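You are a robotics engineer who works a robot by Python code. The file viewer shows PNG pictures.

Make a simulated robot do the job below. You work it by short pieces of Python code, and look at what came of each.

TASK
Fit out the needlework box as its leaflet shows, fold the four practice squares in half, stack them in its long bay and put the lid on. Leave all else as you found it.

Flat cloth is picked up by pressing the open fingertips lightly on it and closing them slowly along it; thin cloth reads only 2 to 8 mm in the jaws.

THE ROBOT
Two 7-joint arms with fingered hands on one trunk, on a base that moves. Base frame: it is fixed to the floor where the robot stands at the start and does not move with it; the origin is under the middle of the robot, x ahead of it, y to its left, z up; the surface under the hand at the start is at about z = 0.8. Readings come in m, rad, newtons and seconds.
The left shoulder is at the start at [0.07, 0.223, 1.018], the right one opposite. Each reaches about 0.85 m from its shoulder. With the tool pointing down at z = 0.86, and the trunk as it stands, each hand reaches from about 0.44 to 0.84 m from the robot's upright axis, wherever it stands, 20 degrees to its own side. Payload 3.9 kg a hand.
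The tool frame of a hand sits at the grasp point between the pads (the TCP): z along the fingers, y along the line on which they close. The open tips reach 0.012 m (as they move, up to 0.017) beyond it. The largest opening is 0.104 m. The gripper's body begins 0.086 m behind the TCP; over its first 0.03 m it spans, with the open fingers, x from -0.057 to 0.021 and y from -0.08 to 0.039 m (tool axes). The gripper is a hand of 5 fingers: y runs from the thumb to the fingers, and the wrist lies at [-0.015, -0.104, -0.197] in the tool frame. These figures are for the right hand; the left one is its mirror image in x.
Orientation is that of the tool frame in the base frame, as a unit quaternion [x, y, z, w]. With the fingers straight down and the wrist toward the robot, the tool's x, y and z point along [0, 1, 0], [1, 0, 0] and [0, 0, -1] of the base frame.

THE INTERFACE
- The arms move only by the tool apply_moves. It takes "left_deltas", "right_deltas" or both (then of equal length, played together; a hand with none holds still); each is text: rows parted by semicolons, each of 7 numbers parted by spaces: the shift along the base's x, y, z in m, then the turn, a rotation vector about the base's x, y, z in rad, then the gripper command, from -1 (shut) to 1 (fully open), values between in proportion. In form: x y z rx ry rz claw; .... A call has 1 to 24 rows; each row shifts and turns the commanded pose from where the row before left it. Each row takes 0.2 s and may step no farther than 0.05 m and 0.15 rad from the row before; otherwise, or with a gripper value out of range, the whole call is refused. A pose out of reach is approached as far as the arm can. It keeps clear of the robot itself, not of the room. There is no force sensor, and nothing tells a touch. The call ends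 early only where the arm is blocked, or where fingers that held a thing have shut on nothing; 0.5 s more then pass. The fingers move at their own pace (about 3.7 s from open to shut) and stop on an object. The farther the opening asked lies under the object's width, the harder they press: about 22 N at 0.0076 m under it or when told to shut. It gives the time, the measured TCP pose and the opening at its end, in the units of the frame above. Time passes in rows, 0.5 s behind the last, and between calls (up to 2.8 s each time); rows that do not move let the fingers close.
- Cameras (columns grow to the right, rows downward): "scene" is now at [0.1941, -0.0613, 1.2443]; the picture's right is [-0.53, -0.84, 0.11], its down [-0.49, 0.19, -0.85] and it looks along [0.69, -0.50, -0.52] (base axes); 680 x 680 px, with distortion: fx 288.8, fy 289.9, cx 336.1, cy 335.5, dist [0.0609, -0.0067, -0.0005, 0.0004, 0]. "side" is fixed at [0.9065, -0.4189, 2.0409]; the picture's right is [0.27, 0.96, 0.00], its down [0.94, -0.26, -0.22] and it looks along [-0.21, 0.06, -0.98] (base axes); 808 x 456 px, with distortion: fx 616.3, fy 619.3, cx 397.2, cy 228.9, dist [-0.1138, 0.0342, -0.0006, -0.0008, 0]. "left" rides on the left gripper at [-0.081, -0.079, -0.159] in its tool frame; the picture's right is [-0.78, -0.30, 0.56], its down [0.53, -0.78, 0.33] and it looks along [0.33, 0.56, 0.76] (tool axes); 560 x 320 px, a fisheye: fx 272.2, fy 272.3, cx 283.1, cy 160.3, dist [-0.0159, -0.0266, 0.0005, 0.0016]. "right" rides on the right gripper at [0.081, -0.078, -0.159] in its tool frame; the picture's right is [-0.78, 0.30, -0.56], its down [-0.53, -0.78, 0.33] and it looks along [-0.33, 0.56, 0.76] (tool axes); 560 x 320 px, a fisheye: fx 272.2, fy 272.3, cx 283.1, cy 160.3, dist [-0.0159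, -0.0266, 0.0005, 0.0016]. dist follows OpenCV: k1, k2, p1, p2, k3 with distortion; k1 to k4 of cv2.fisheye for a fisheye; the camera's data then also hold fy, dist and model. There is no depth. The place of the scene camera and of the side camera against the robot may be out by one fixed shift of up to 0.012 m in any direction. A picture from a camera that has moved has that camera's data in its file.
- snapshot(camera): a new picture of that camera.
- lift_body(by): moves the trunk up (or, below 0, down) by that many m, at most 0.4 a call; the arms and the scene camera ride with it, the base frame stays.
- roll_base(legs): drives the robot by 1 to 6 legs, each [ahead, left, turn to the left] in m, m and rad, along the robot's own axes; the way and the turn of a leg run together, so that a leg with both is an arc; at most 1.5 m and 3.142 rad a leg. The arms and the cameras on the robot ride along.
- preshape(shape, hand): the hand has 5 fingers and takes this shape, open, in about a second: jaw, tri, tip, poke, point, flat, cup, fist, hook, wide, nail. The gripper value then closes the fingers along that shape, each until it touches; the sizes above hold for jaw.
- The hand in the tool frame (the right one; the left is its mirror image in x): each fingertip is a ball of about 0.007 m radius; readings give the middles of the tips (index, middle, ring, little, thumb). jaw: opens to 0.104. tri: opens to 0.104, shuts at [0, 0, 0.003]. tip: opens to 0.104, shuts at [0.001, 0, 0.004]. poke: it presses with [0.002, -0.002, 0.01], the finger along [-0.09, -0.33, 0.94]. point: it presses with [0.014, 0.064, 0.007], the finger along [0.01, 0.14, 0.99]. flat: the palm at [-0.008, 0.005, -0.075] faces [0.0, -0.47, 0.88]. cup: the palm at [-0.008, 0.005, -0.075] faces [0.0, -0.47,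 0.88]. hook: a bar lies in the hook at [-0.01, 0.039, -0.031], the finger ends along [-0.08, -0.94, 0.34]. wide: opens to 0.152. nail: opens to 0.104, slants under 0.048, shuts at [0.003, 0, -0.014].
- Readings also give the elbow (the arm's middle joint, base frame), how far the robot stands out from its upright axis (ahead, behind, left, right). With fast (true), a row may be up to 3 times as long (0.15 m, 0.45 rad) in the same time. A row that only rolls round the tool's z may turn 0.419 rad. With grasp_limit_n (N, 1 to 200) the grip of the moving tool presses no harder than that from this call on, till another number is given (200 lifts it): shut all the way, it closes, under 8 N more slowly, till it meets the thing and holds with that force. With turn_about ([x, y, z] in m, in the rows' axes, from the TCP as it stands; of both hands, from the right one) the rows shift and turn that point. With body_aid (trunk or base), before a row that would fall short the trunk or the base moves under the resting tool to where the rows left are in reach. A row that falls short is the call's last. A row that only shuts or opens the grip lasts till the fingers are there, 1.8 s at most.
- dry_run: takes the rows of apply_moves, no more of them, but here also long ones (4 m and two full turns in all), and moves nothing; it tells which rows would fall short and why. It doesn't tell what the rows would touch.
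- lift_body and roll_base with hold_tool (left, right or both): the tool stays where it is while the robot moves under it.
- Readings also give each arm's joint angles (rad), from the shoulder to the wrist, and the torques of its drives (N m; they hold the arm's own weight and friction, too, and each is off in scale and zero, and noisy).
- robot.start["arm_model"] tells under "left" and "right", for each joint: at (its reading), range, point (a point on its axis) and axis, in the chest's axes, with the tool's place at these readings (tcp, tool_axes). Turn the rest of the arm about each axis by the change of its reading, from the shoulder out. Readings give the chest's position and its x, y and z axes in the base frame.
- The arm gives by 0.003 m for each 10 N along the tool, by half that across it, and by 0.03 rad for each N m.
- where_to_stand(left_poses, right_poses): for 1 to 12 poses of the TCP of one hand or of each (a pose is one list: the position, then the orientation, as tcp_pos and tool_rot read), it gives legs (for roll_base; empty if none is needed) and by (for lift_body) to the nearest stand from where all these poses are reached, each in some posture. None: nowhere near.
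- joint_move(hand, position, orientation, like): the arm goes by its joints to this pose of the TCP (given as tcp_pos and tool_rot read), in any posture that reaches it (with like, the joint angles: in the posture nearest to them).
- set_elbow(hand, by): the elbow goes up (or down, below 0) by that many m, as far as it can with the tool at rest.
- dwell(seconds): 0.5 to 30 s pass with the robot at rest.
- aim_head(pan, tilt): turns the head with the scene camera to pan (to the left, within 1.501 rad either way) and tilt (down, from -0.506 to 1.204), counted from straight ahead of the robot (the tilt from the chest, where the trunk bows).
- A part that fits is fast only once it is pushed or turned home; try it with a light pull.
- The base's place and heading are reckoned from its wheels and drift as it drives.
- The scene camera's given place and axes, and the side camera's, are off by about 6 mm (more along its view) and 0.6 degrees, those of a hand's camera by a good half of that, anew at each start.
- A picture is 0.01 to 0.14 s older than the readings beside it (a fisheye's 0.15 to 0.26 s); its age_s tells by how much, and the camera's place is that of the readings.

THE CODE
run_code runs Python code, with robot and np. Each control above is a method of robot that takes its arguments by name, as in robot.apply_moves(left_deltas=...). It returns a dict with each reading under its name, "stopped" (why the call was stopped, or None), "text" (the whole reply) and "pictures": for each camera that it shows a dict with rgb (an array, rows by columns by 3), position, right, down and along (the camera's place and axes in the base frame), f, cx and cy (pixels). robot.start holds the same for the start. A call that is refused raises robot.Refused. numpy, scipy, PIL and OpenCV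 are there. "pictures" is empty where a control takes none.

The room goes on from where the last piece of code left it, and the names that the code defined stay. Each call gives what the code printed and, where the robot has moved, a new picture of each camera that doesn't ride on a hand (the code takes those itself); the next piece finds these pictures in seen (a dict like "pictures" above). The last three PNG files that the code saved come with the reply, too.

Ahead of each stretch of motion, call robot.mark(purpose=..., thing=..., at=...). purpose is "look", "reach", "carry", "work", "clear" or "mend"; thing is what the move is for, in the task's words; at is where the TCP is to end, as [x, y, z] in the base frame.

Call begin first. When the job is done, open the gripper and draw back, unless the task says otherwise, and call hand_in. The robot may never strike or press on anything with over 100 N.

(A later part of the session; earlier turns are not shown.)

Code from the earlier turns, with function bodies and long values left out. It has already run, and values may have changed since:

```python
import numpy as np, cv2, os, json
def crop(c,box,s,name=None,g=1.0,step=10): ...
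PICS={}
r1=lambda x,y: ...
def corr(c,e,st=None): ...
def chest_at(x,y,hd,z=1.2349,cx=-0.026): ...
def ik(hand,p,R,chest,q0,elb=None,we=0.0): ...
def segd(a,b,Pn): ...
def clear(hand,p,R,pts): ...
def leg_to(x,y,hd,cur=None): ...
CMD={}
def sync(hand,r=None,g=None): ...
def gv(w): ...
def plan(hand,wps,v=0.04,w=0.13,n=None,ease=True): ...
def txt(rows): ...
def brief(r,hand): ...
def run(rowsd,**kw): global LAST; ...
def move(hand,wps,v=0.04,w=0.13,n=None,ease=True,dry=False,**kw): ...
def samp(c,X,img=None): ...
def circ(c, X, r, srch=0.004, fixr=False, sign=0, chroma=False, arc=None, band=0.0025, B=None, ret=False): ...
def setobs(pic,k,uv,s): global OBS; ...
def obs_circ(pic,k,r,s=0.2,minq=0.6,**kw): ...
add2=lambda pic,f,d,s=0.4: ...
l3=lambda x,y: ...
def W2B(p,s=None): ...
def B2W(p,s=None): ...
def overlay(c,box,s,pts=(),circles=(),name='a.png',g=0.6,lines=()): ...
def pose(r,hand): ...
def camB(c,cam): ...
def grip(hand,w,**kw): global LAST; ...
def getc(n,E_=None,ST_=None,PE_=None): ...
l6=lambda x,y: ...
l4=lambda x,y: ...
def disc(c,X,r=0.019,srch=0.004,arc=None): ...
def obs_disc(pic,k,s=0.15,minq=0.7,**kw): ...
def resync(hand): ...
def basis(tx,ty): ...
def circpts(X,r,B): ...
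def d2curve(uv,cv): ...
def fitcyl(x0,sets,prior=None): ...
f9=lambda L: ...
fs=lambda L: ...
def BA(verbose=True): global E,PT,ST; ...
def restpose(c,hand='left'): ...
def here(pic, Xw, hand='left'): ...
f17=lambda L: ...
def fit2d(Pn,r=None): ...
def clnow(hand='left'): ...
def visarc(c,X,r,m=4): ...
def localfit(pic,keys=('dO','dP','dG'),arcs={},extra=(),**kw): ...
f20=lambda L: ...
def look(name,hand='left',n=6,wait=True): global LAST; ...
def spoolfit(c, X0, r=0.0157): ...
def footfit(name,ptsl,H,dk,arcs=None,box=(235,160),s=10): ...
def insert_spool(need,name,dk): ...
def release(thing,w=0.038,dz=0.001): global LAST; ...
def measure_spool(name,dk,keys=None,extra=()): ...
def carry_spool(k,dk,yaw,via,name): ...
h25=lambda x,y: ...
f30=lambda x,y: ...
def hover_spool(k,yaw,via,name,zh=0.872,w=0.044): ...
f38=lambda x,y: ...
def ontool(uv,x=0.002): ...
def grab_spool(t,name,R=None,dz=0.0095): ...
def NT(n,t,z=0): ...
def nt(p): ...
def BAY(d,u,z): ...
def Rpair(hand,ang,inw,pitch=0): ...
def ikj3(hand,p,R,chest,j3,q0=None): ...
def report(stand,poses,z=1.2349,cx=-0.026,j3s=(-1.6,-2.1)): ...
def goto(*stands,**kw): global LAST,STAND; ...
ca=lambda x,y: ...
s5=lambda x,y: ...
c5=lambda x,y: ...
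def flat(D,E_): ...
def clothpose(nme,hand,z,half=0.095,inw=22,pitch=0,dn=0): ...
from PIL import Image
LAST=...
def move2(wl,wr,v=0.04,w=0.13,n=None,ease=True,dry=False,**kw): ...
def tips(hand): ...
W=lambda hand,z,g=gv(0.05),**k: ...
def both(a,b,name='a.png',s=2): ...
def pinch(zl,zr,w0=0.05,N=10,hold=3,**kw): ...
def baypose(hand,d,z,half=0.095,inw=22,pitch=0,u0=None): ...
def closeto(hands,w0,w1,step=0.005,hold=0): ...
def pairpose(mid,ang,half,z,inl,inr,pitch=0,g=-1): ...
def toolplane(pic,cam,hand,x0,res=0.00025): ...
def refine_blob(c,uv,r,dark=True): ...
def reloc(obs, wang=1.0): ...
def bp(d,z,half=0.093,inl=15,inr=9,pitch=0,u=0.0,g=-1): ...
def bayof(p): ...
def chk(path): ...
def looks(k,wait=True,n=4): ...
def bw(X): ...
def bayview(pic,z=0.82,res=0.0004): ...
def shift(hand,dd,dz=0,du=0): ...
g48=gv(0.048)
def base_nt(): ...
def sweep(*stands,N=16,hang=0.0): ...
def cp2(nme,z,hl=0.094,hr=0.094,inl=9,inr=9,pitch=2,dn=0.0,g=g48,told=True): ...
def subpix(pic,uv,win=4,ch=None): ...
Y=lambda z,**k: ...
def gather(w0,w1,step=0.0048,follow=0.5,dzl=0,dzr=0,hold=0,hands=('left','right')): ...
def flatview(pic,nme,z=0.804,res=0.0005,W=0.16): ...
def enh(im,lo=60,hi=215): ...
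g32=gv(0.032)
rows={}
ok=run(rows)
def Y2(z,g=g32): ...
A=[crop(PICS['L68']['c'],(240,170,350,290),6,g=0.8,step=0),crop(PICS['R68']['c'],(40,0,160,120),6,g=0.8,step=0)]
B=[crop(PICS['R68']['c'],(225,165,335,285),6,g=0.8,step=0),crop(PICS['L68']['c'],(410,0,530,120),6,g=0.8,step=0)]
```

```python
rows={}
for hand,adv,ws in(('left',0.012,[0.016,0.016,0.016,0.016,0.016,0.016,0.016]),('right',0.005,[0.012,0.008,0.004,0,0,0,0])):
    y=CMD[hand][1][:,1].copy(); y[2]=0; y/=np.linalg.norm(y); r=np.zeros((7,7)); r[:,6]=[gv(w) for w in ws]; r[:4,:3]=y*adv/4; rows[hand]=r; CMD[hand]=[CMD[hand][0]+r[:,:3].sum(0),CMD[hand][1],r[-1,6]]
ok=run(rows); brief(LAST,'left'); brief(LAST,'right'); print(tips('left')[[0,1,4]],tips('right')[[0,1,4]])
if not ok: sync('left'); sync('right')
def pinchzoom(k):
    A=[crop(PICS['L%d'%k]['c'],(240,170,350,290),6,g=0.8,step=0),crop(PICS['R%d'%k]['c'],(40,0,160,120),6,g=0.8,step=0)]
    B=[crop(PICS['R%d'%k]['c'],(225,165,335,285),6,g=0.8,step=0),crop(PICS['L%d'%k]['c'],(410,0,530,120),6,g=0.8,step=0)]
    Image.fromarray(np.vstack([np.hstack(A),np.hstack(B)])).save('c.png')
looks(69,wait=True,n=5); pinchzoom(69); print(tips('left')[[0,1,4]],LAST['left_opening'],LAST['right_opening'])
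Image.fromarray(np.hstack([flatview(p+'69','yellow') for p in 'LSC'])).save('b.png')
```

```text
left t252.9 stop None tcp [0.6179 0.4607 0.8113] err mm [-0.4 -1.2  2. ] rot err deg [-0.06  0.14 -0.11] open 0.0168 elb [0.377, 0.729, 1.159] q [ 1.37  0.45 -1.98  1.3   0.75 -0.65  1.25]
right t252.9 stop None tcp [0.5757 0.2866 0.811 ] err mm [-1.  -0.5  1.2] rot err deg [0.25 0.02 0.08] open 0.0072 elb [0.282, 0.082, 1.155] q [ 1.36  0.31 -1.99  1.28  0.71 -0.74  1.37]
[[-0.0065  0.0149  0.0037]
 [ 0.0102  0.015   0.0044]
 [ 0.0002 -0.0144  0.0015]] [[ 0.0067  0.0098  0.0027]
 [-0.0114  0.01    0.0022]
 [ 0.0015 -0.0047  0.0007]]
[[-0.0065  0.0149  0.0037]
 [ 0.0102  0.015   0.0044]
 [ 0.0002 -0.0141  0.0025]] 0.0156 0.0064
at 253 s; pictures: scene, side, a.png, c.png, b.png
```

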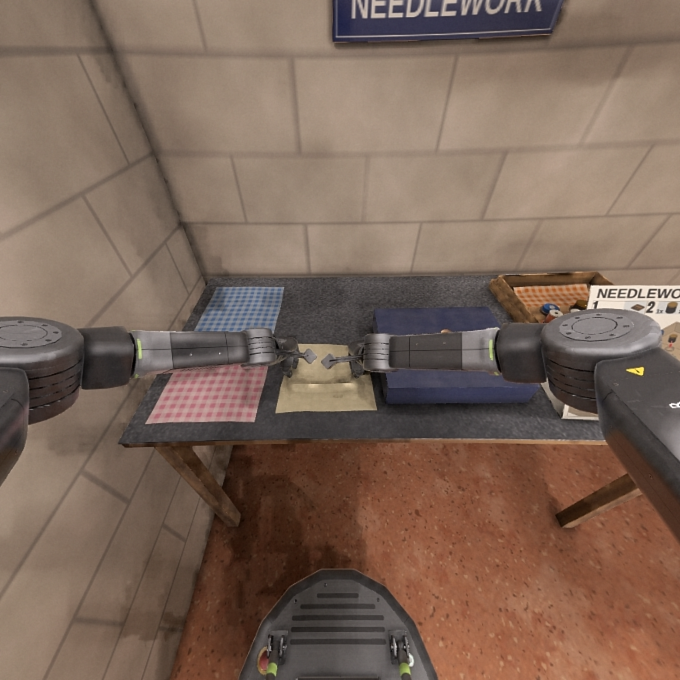

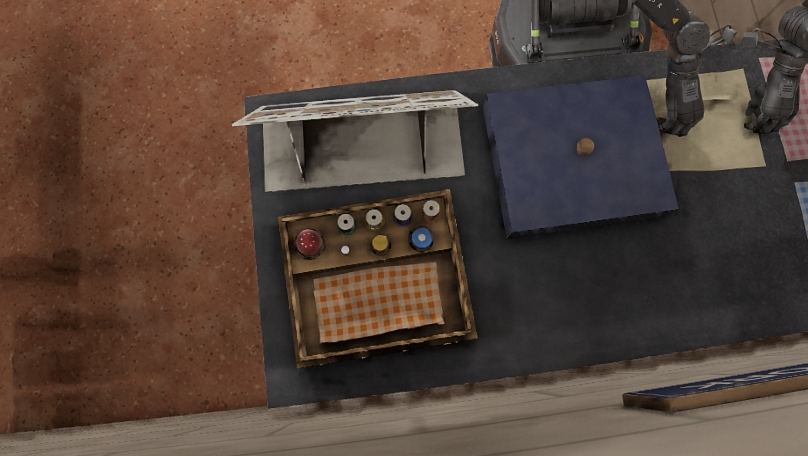

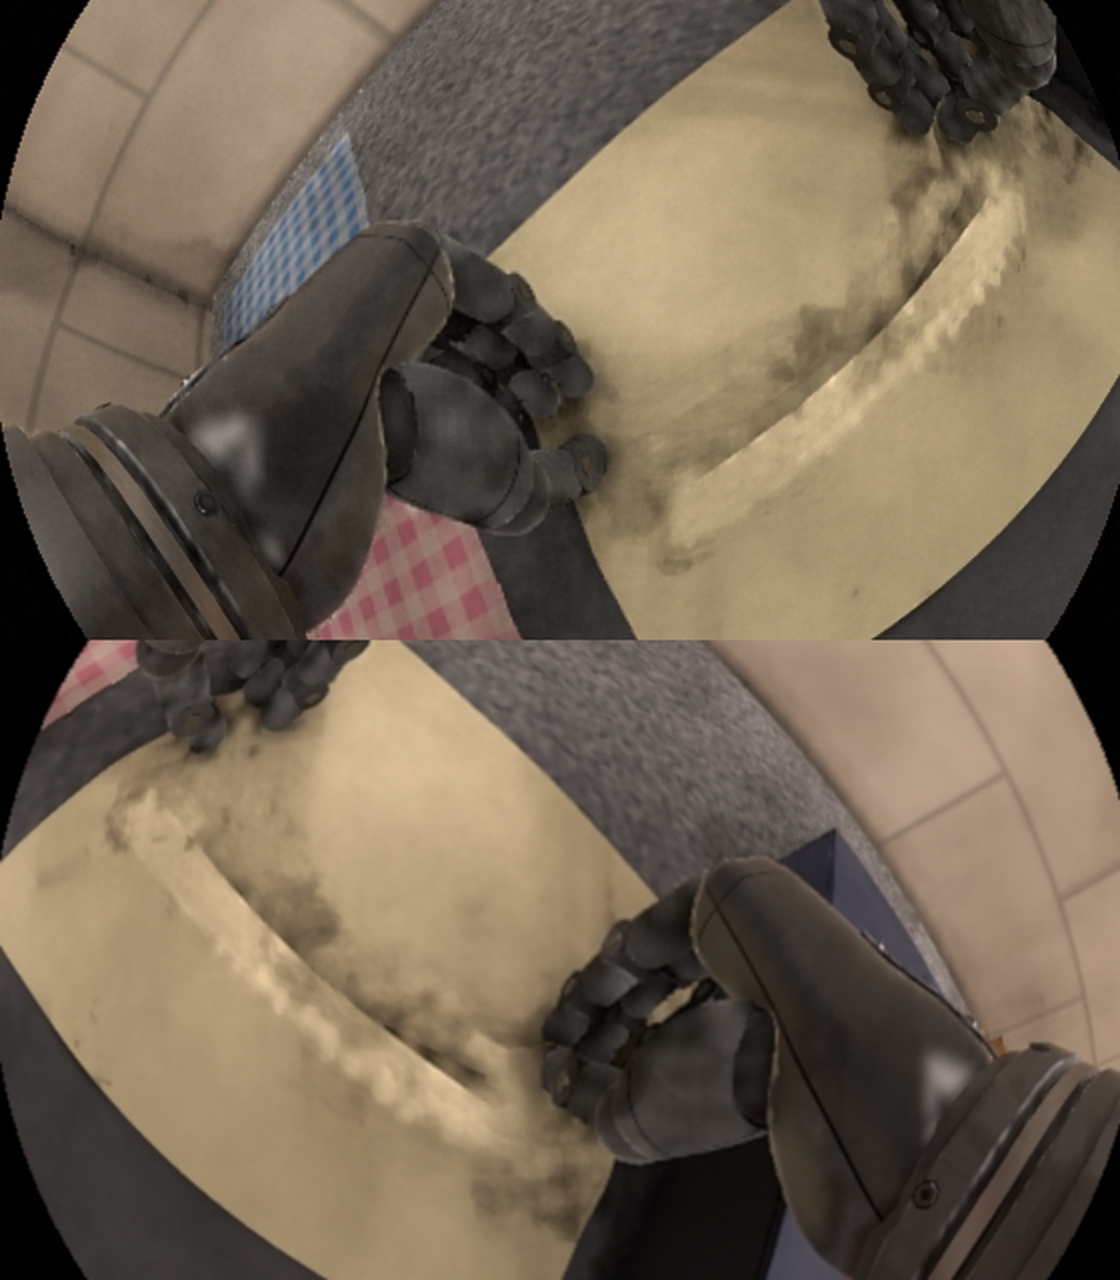

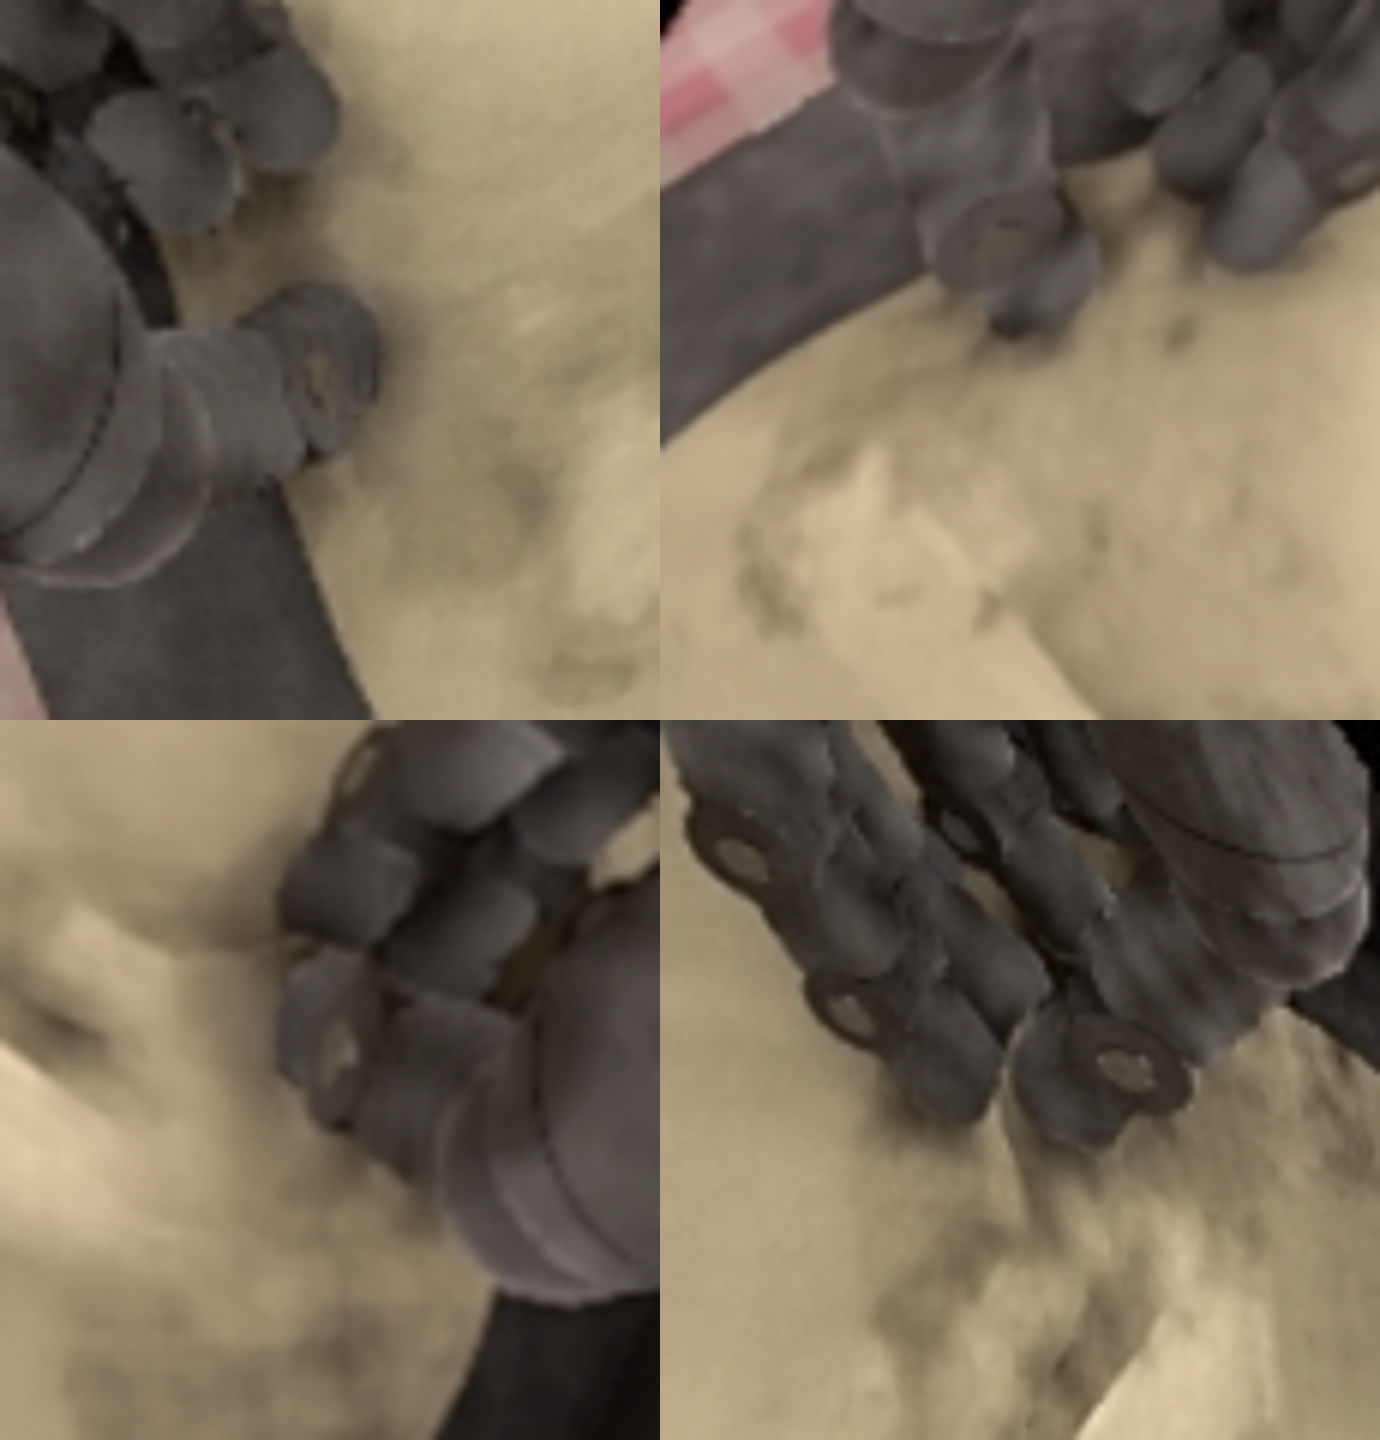

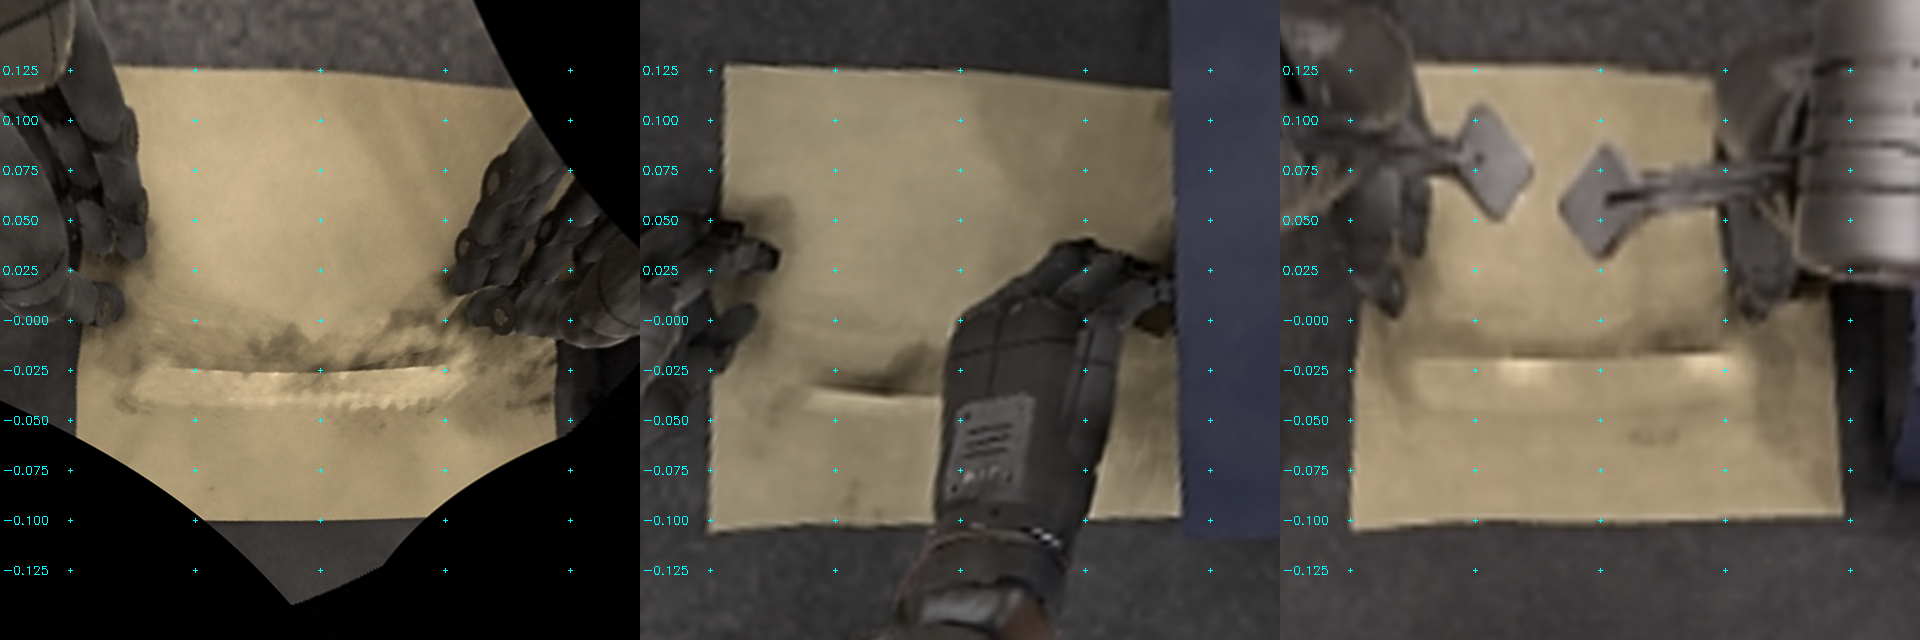

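```python
gather(0.016,0.0,step=0.004,follow=0.1,hold=3,hands=('left',),dzl=0.0005)
looks(70,wait=False,n=5); pinchzoom(70); print(tips('left')[[0,1,4]],LAST['left_opening'],LAST['right_opening'])
Image.fromarray(np.hstack([flatview(p+'70','yellow') for p in 'LSC'])).save('b.png')
```

```text
STOPPED stopped in row 7 (left hand): the held thing left the tool; the commanded pose is now the measured one
clock: 257.4
left_tcp_pos: [0.6201, 0.461, 0.8114]
left_tool_rot: [0.818, 0.576, 0.009, 0.008]
left_opening: 0.0
left_shape: jaw
left_fingertips: [[-0.0077, 0.0049, 0.0055], [0.0135, -0.0012, 0.0039], [0.0283, -0.0002, 0.0002], [0.0428, 0.0017, -0.0128], [0.0011, 0.0019, 0.0021]]
left_joint angles: [1.368, 0.45, -1.984, 1.292, 0.752, -0.648, 1.251]
left_joint torques: [17.69, 1.2, 6.14, 0.78, -0.38, 0.22, -0.01]
left_elbow: [0.377, 0.729, 1.16]
right_tcp_pos: [0.5759, 0.2871, 0.8114]
right_tool_rot: [0.704, 0.71, 0.009, 0.009]
right_opening: 0.0064
right_shape: jaw
right_fingertips: [[0.0043, 
left t257.4 stop stopped in row 7 (left hand): the held thing left the tool; the commanded pose is now the measured one tcp [0.6201 0.461  0.8114] err mm [ 0.3 -0.3  1.6] rot err deg [ 0.1   0.11 -0.1 ] open 0.0 elb [0.377, 0.729, 1.16] q [ 1.37  0.45 -1.98  1.29  0.75 -0.65  1.25]
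    [[-0.0077, 0.0049, 0.0055], [0.0135, -0.0012, 0.0039], [0.0011, 0.0019, 0.0021]]
[[-0.0077  0.0049  0.0055]
 [ 0.0135 -0.0012  0.0039]
 [ 0.0011  0.0019  0.0021]] 0.0 0.0064
at 264 s; pictures: scene, side, a.png, c.png, b.png
```

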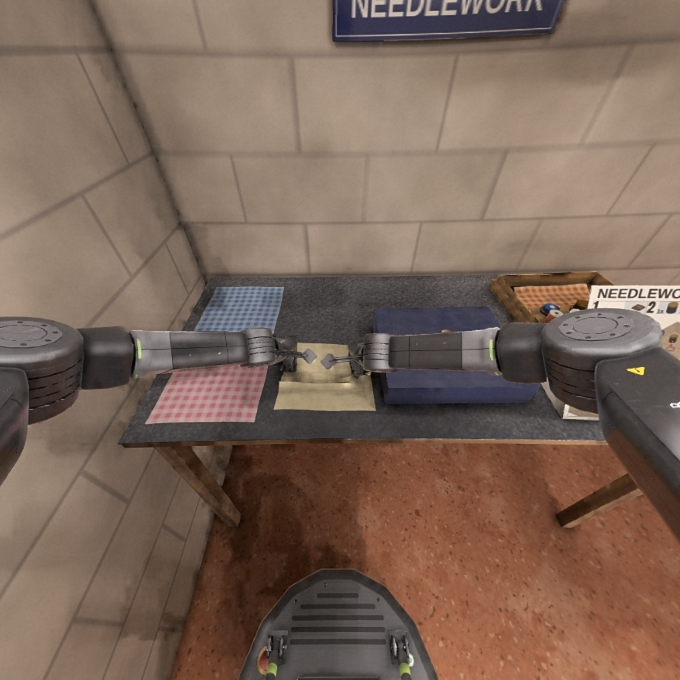

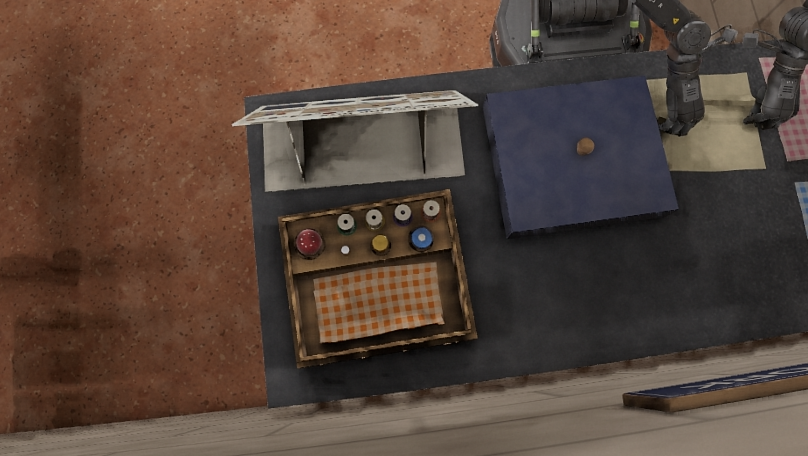

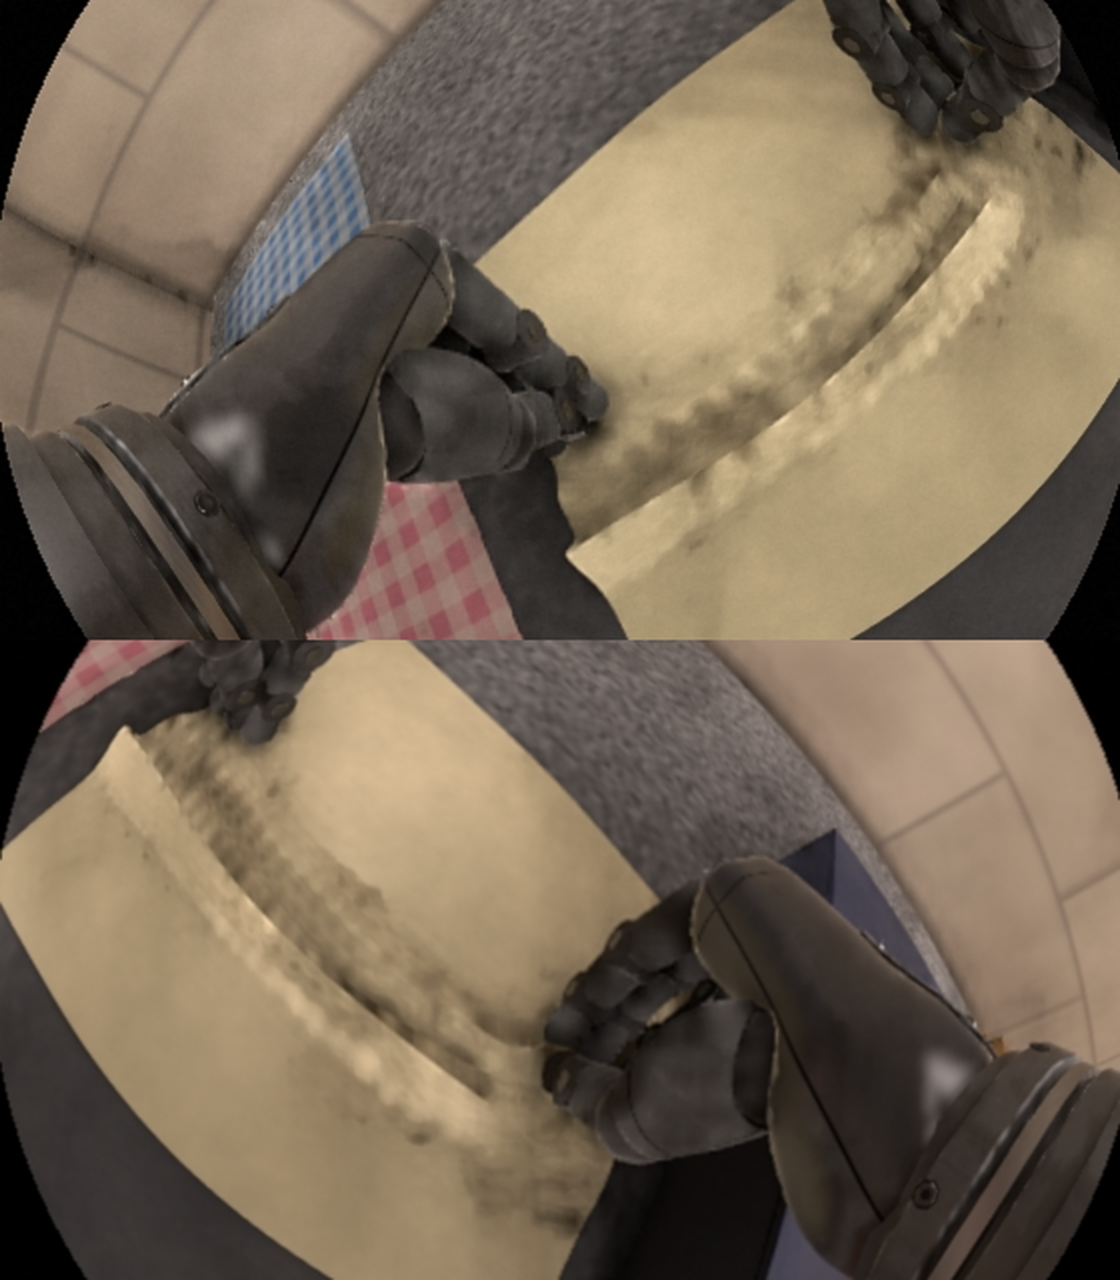

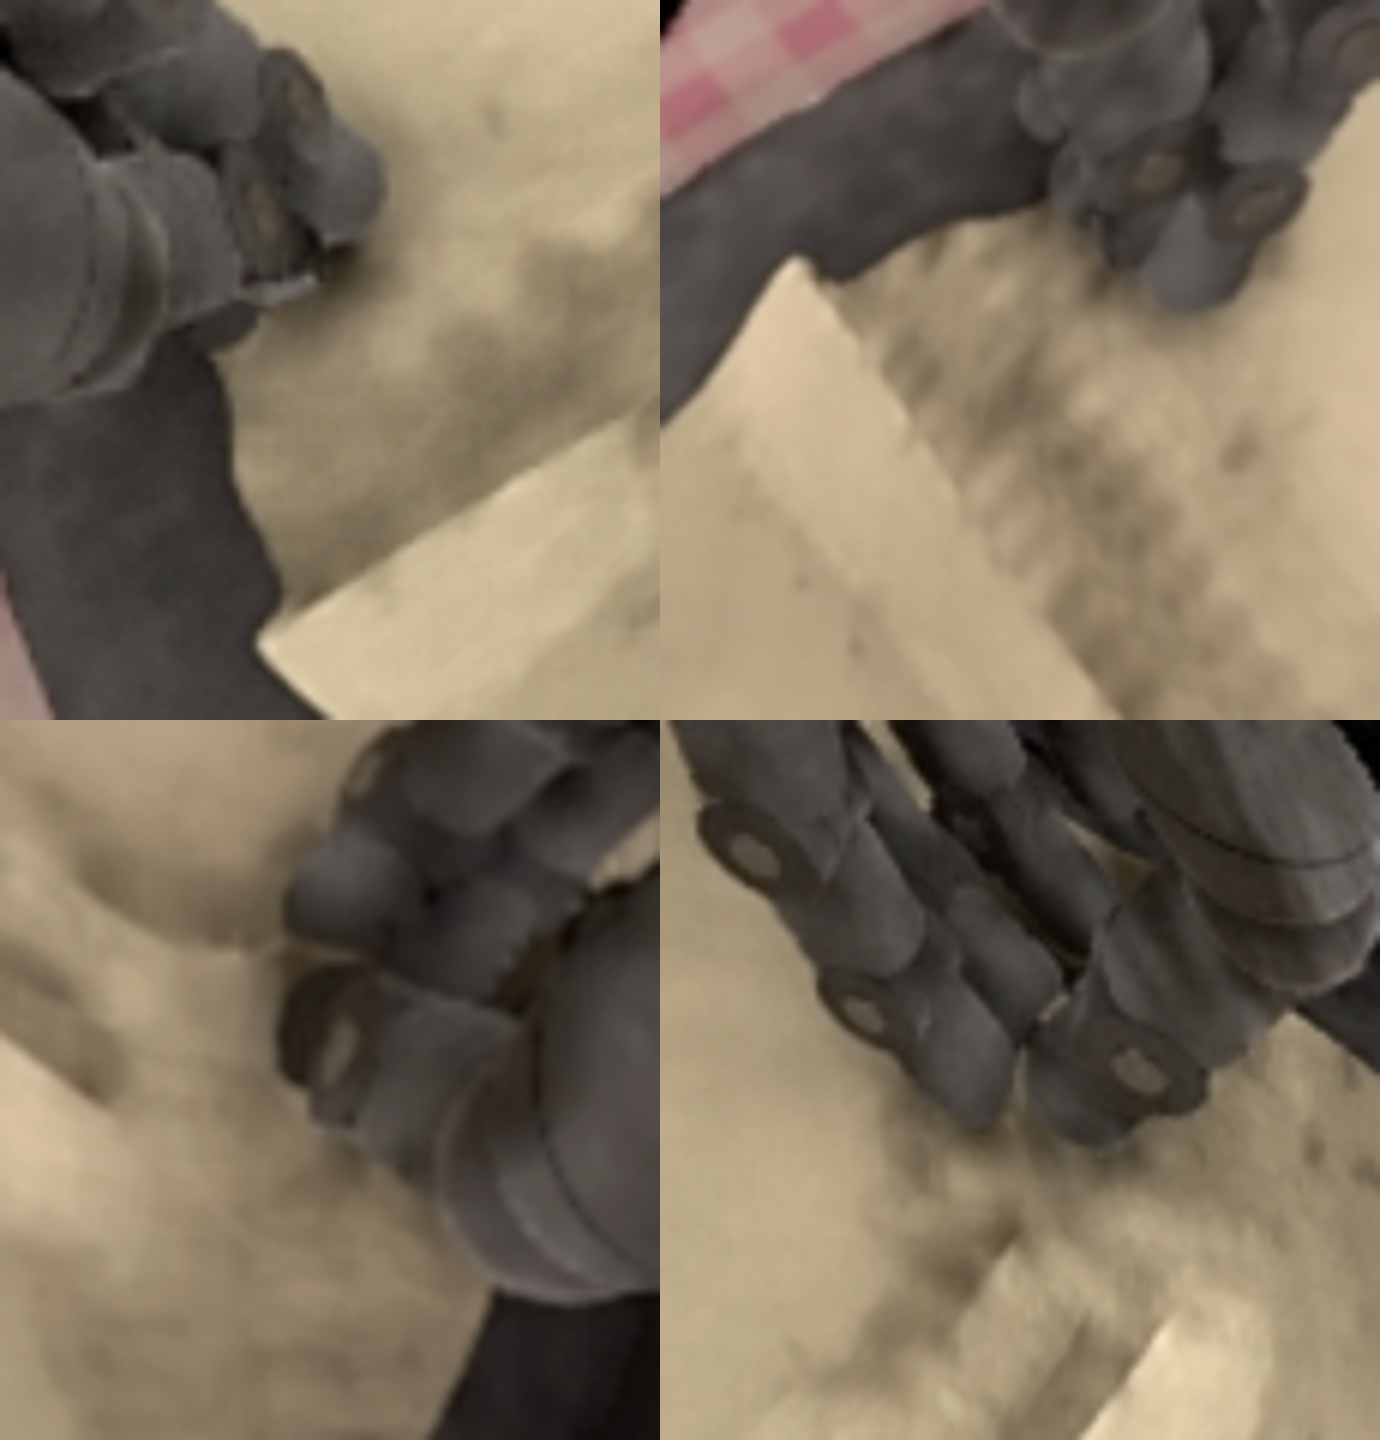

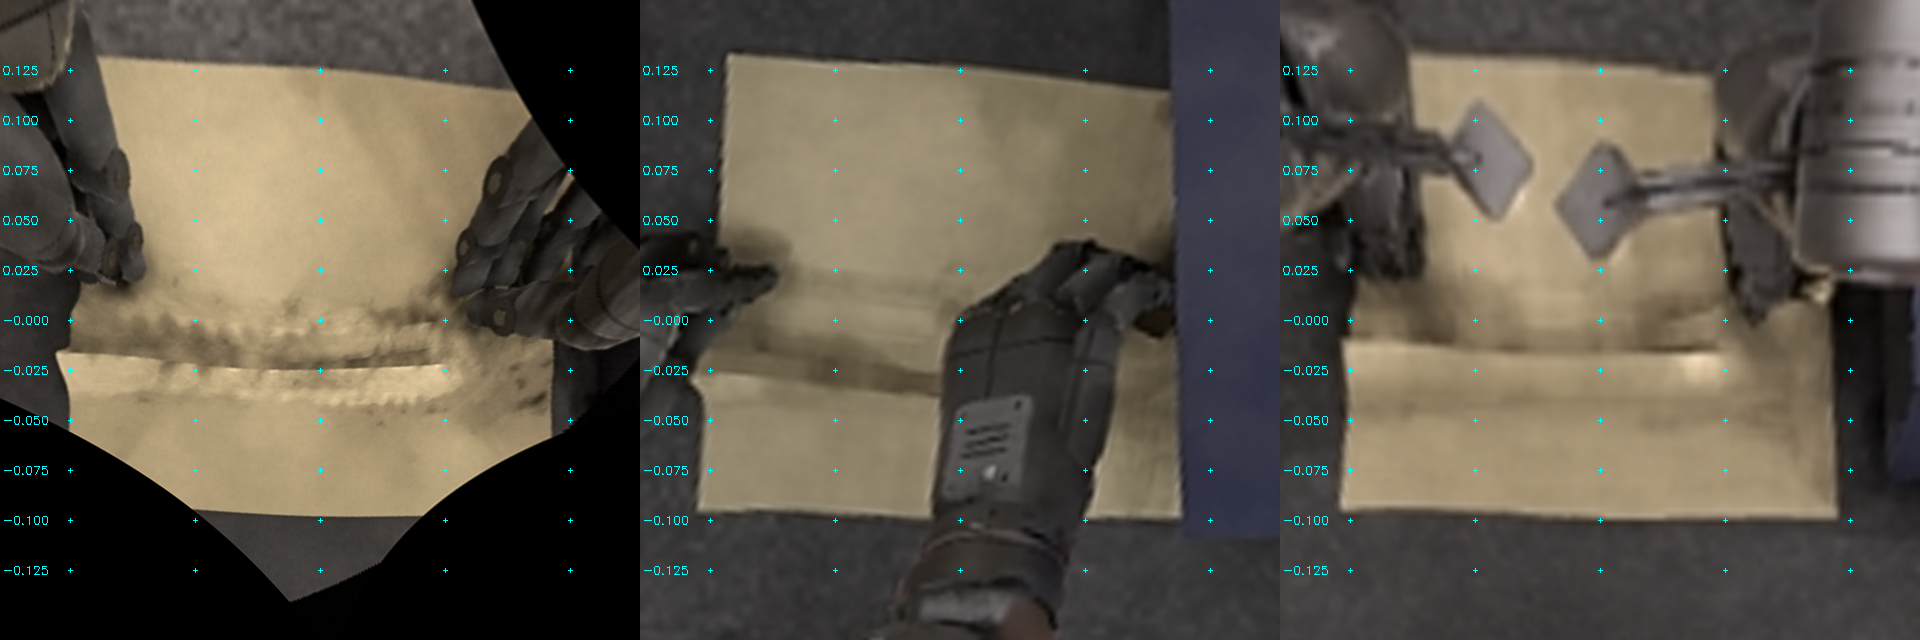

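```python
sync('left'); CMD['left'][2]=-1
def YL(z,g=g48): return cp2('yellow',z,0.100,0.080,inl=12,inr=10,pitch=1.5,dn=0.0265,g=g)[0]
up=CMD['left'][0]+[0,0,0.008]
rows,end=plan('left',[(up,None,-1),YL(0.821)],n=4); rows[1:,6]=g48
rows=np.vstack([rows,np.tile([0,0,0,0,0,0,g48],(6,1)),[[0,0,v,0,0,0,g48] for v in(-0.005,-0.004,-0.0027)]])
ok=run({'left':rows}); CMD['left']=list(YL(0.8093)); brief(LAST,'left'); print(tips('left')[[0,1,4]])
if ok: gather(0.048,0.026,step=0.0044,follow=0.4,hold=3,hands=('left',))
looks(71,wait=True,n=5); pinchzoom(71); print(tips('left')[[0,1,4]],LAST['left_opening'],LAST['right_opening'])
Image.fromarray(np.hstack([flatview(p+'71','yellow') for p in 'LSC'])).save('b.png')
```

```text
left t268.9 stop None tcp [0.6234 0.4599 0.8123] err mm [ 0.4 -0.7  3. ] rot err deg [-0.15 -0.18  0.15] open 0.0488 elb [0.377, 0.728, 1.159] q [ 1.37  0.45 -1.98  1.27  0.78 -0.61  1.2 ]
[[-0.0063  0.0312  0.0044]
 [ 0.0107  0.0307  0.0039]
 [ 0.0004 -0.0325  0.0021]]
left t271.1 stop None tcp [0.6311 0.4561 0.81  ] err mm [-0.1 -1.2  0.7] rot err deg [-0.18 -0.34  0.15] open 0.02 elb [0.379, 0.721, 1.157] q [ 1.36  0.42 -1.98  1.23  0.8  -0.6   1.18]
    [[-0.0051, 0.0133, 0.003], [0.0107, 0.0147, 0.0036], [-0.0013, -0.0119, 0.0016]]
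[[-0.0064  0.022   0.0038]
 [ 0.0111  0.0197  0.0042]
 [ 0.0002 -0.0213  0.0028]] 0.0272 0.0064
at 272 s; pictures: scene, side, a.png, c.png, b.png
```

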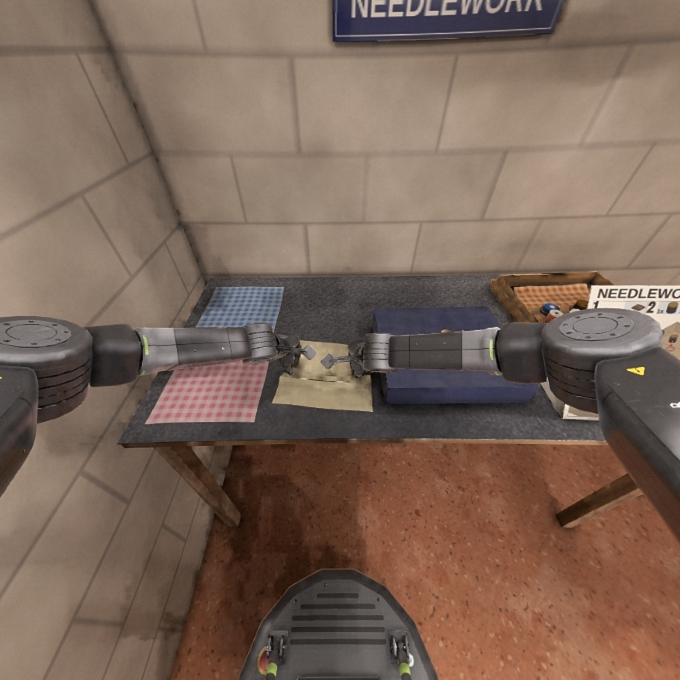

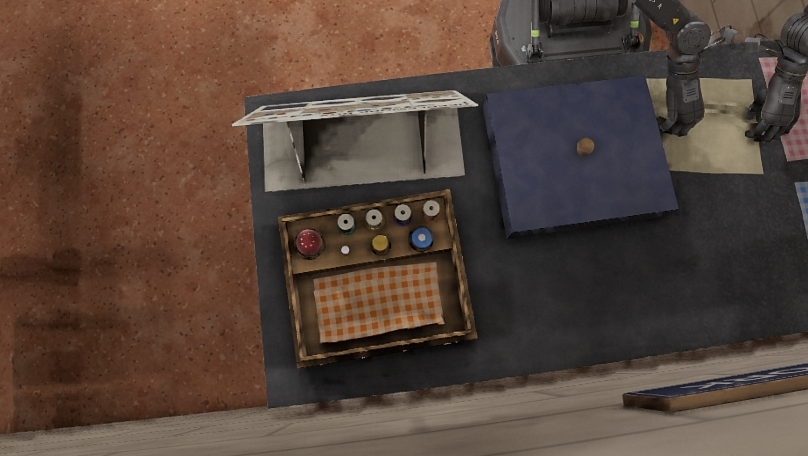

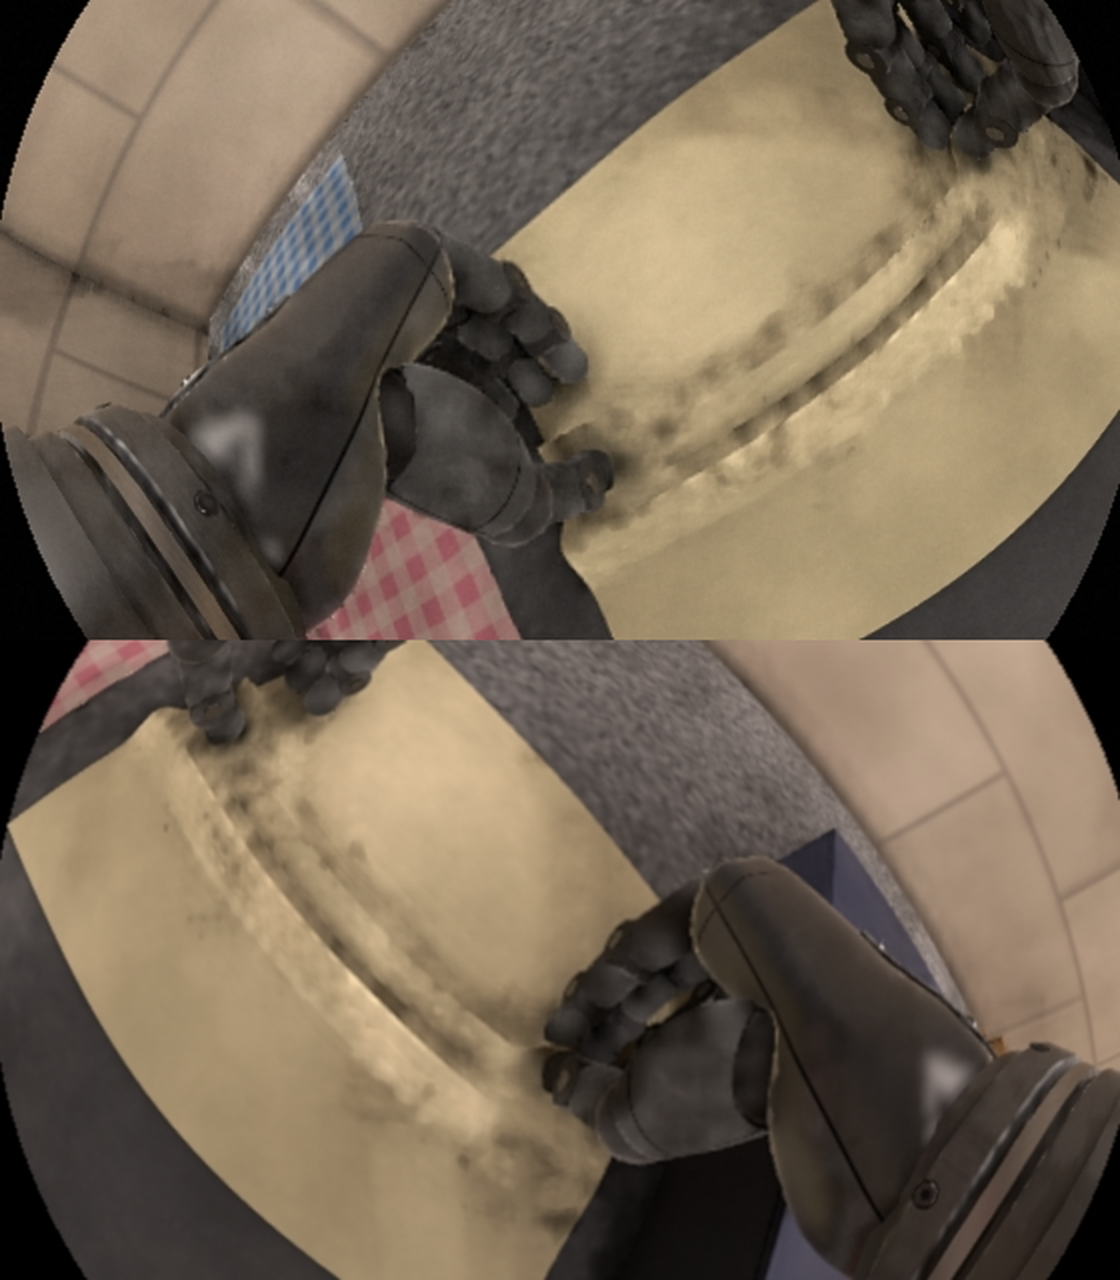

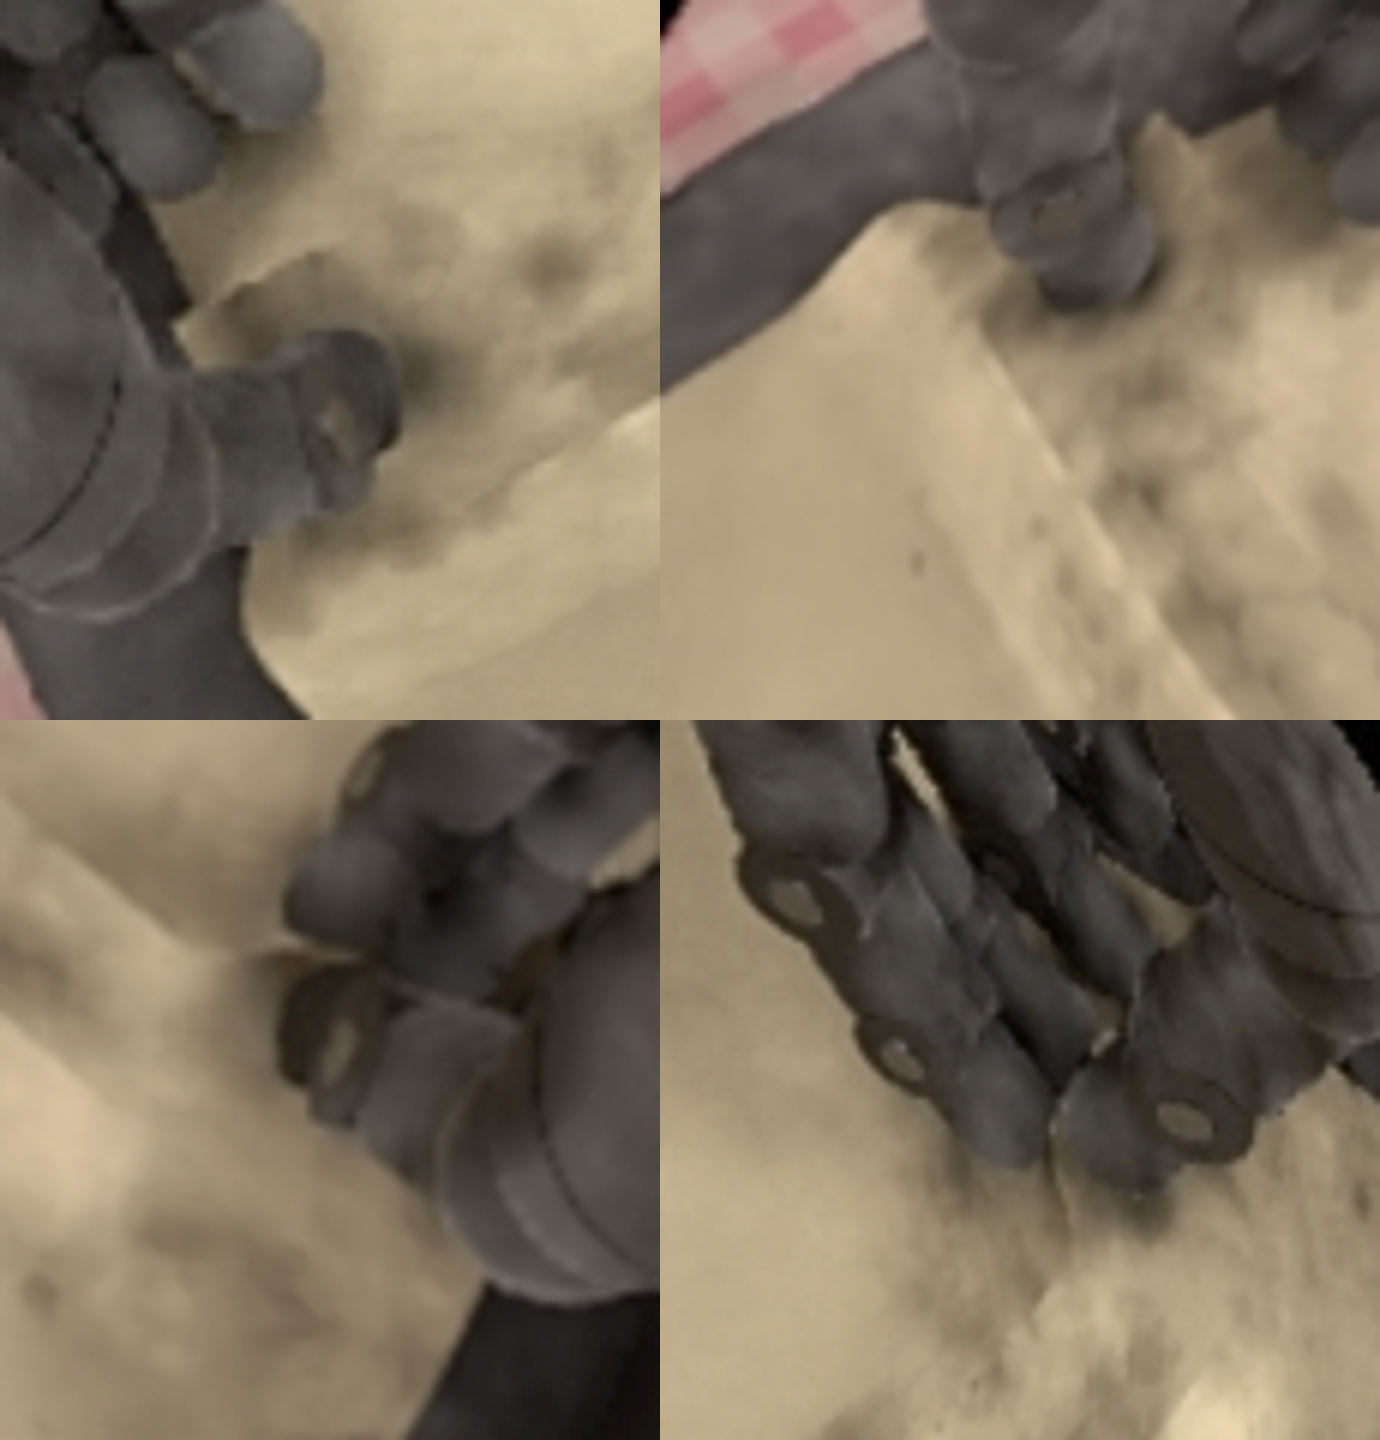

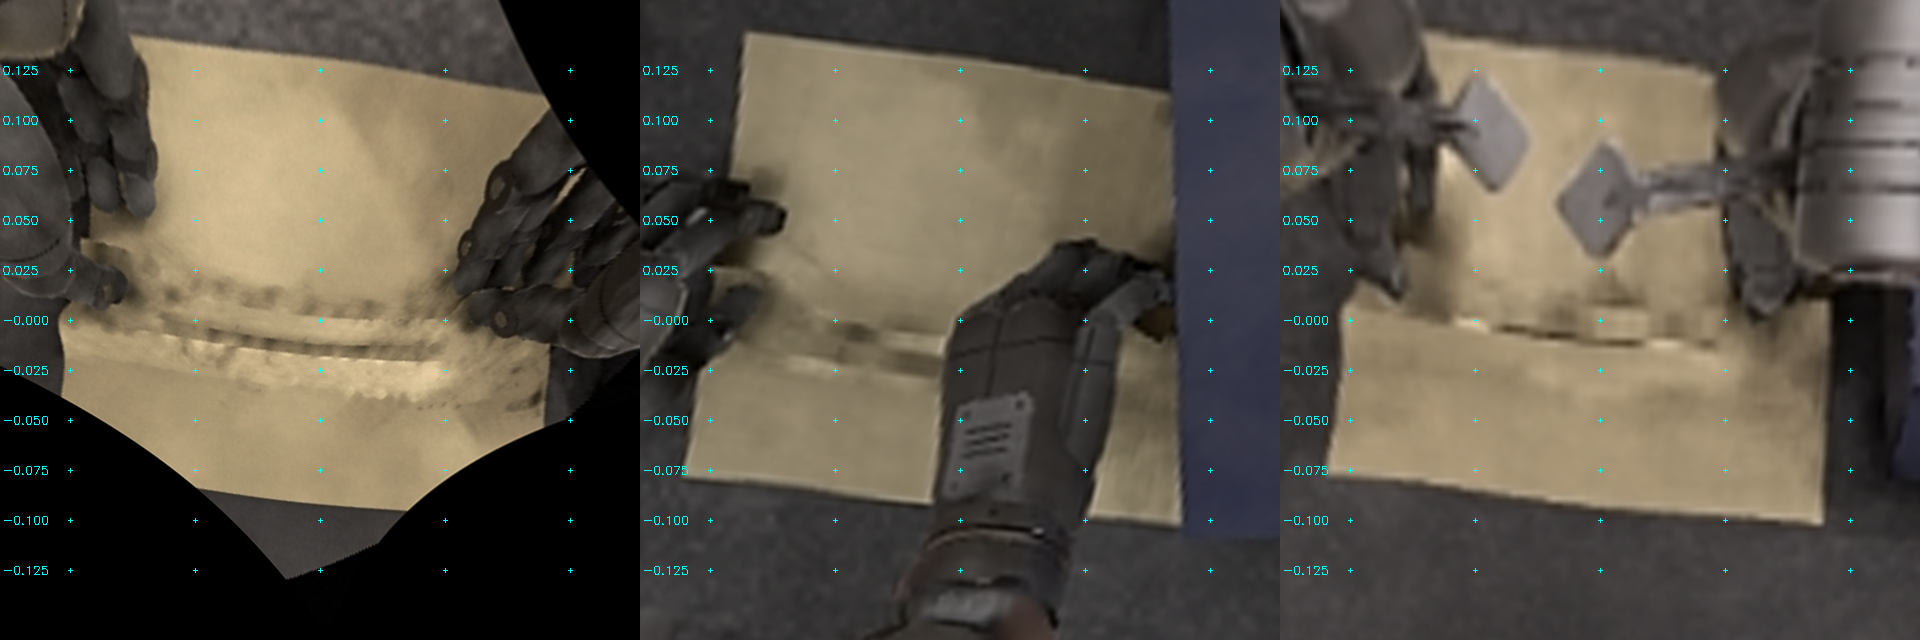

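```python
brief(LAST,'left'); print(LAST['clock'],CMD['left'][0],CMD['left'][2])
gather(0.026,0.0,step=0.0043,follow=0.1,hold=3,hands=('left',))
looks(72,wait=False,n=5); pinchzoom(72); print(tips('left')[[0,1,4]],LAST['left_opening'],LAST['right_opening'])
Image.fromarray(np.hstack([flatview(p+'72','yellow') for p in 'LSC'])).save('b.png')
```

```text
left t271.8 stop None tcp [0.6326 0.4556 0.8121] err mm [ 1.4 -1.7  2.8] rot err deg [-0.18 -0.34  0.15] open 0.0272 elb [0.379, 0.721, 1.158] q [ 1.36  0.42 -1.98  1.23  0.8  -0.6   1.17]
271.8 [0.6312 0.4573 0.8093] -0.5
left t274.4 stop None tcp [0.634  0.4562 0.8113] err mm [ 0.4 -0.2  2. ] rot err deg [-0.21 -0.5   0.15] open 0.0044 elb [0.379, 0.72, 1.157] q [ 1.36  0.42 -1.98  1.22  0.81 -0.59  1.17]
    [[-0.0069, 0.011, 0.0042], [0.0112, 0.0063, 0.002], [-0.0023, -0.0011, 0.0003]]
[[-0.0069  0.011   0.0042]
 [ 0.0112  0.0063  0.002 ]
 [-0.0023 -0.0011  0.0003]] 0.0044 0.006
at 274 s; pictures: scene, side, a.png, c.png, b.png
```

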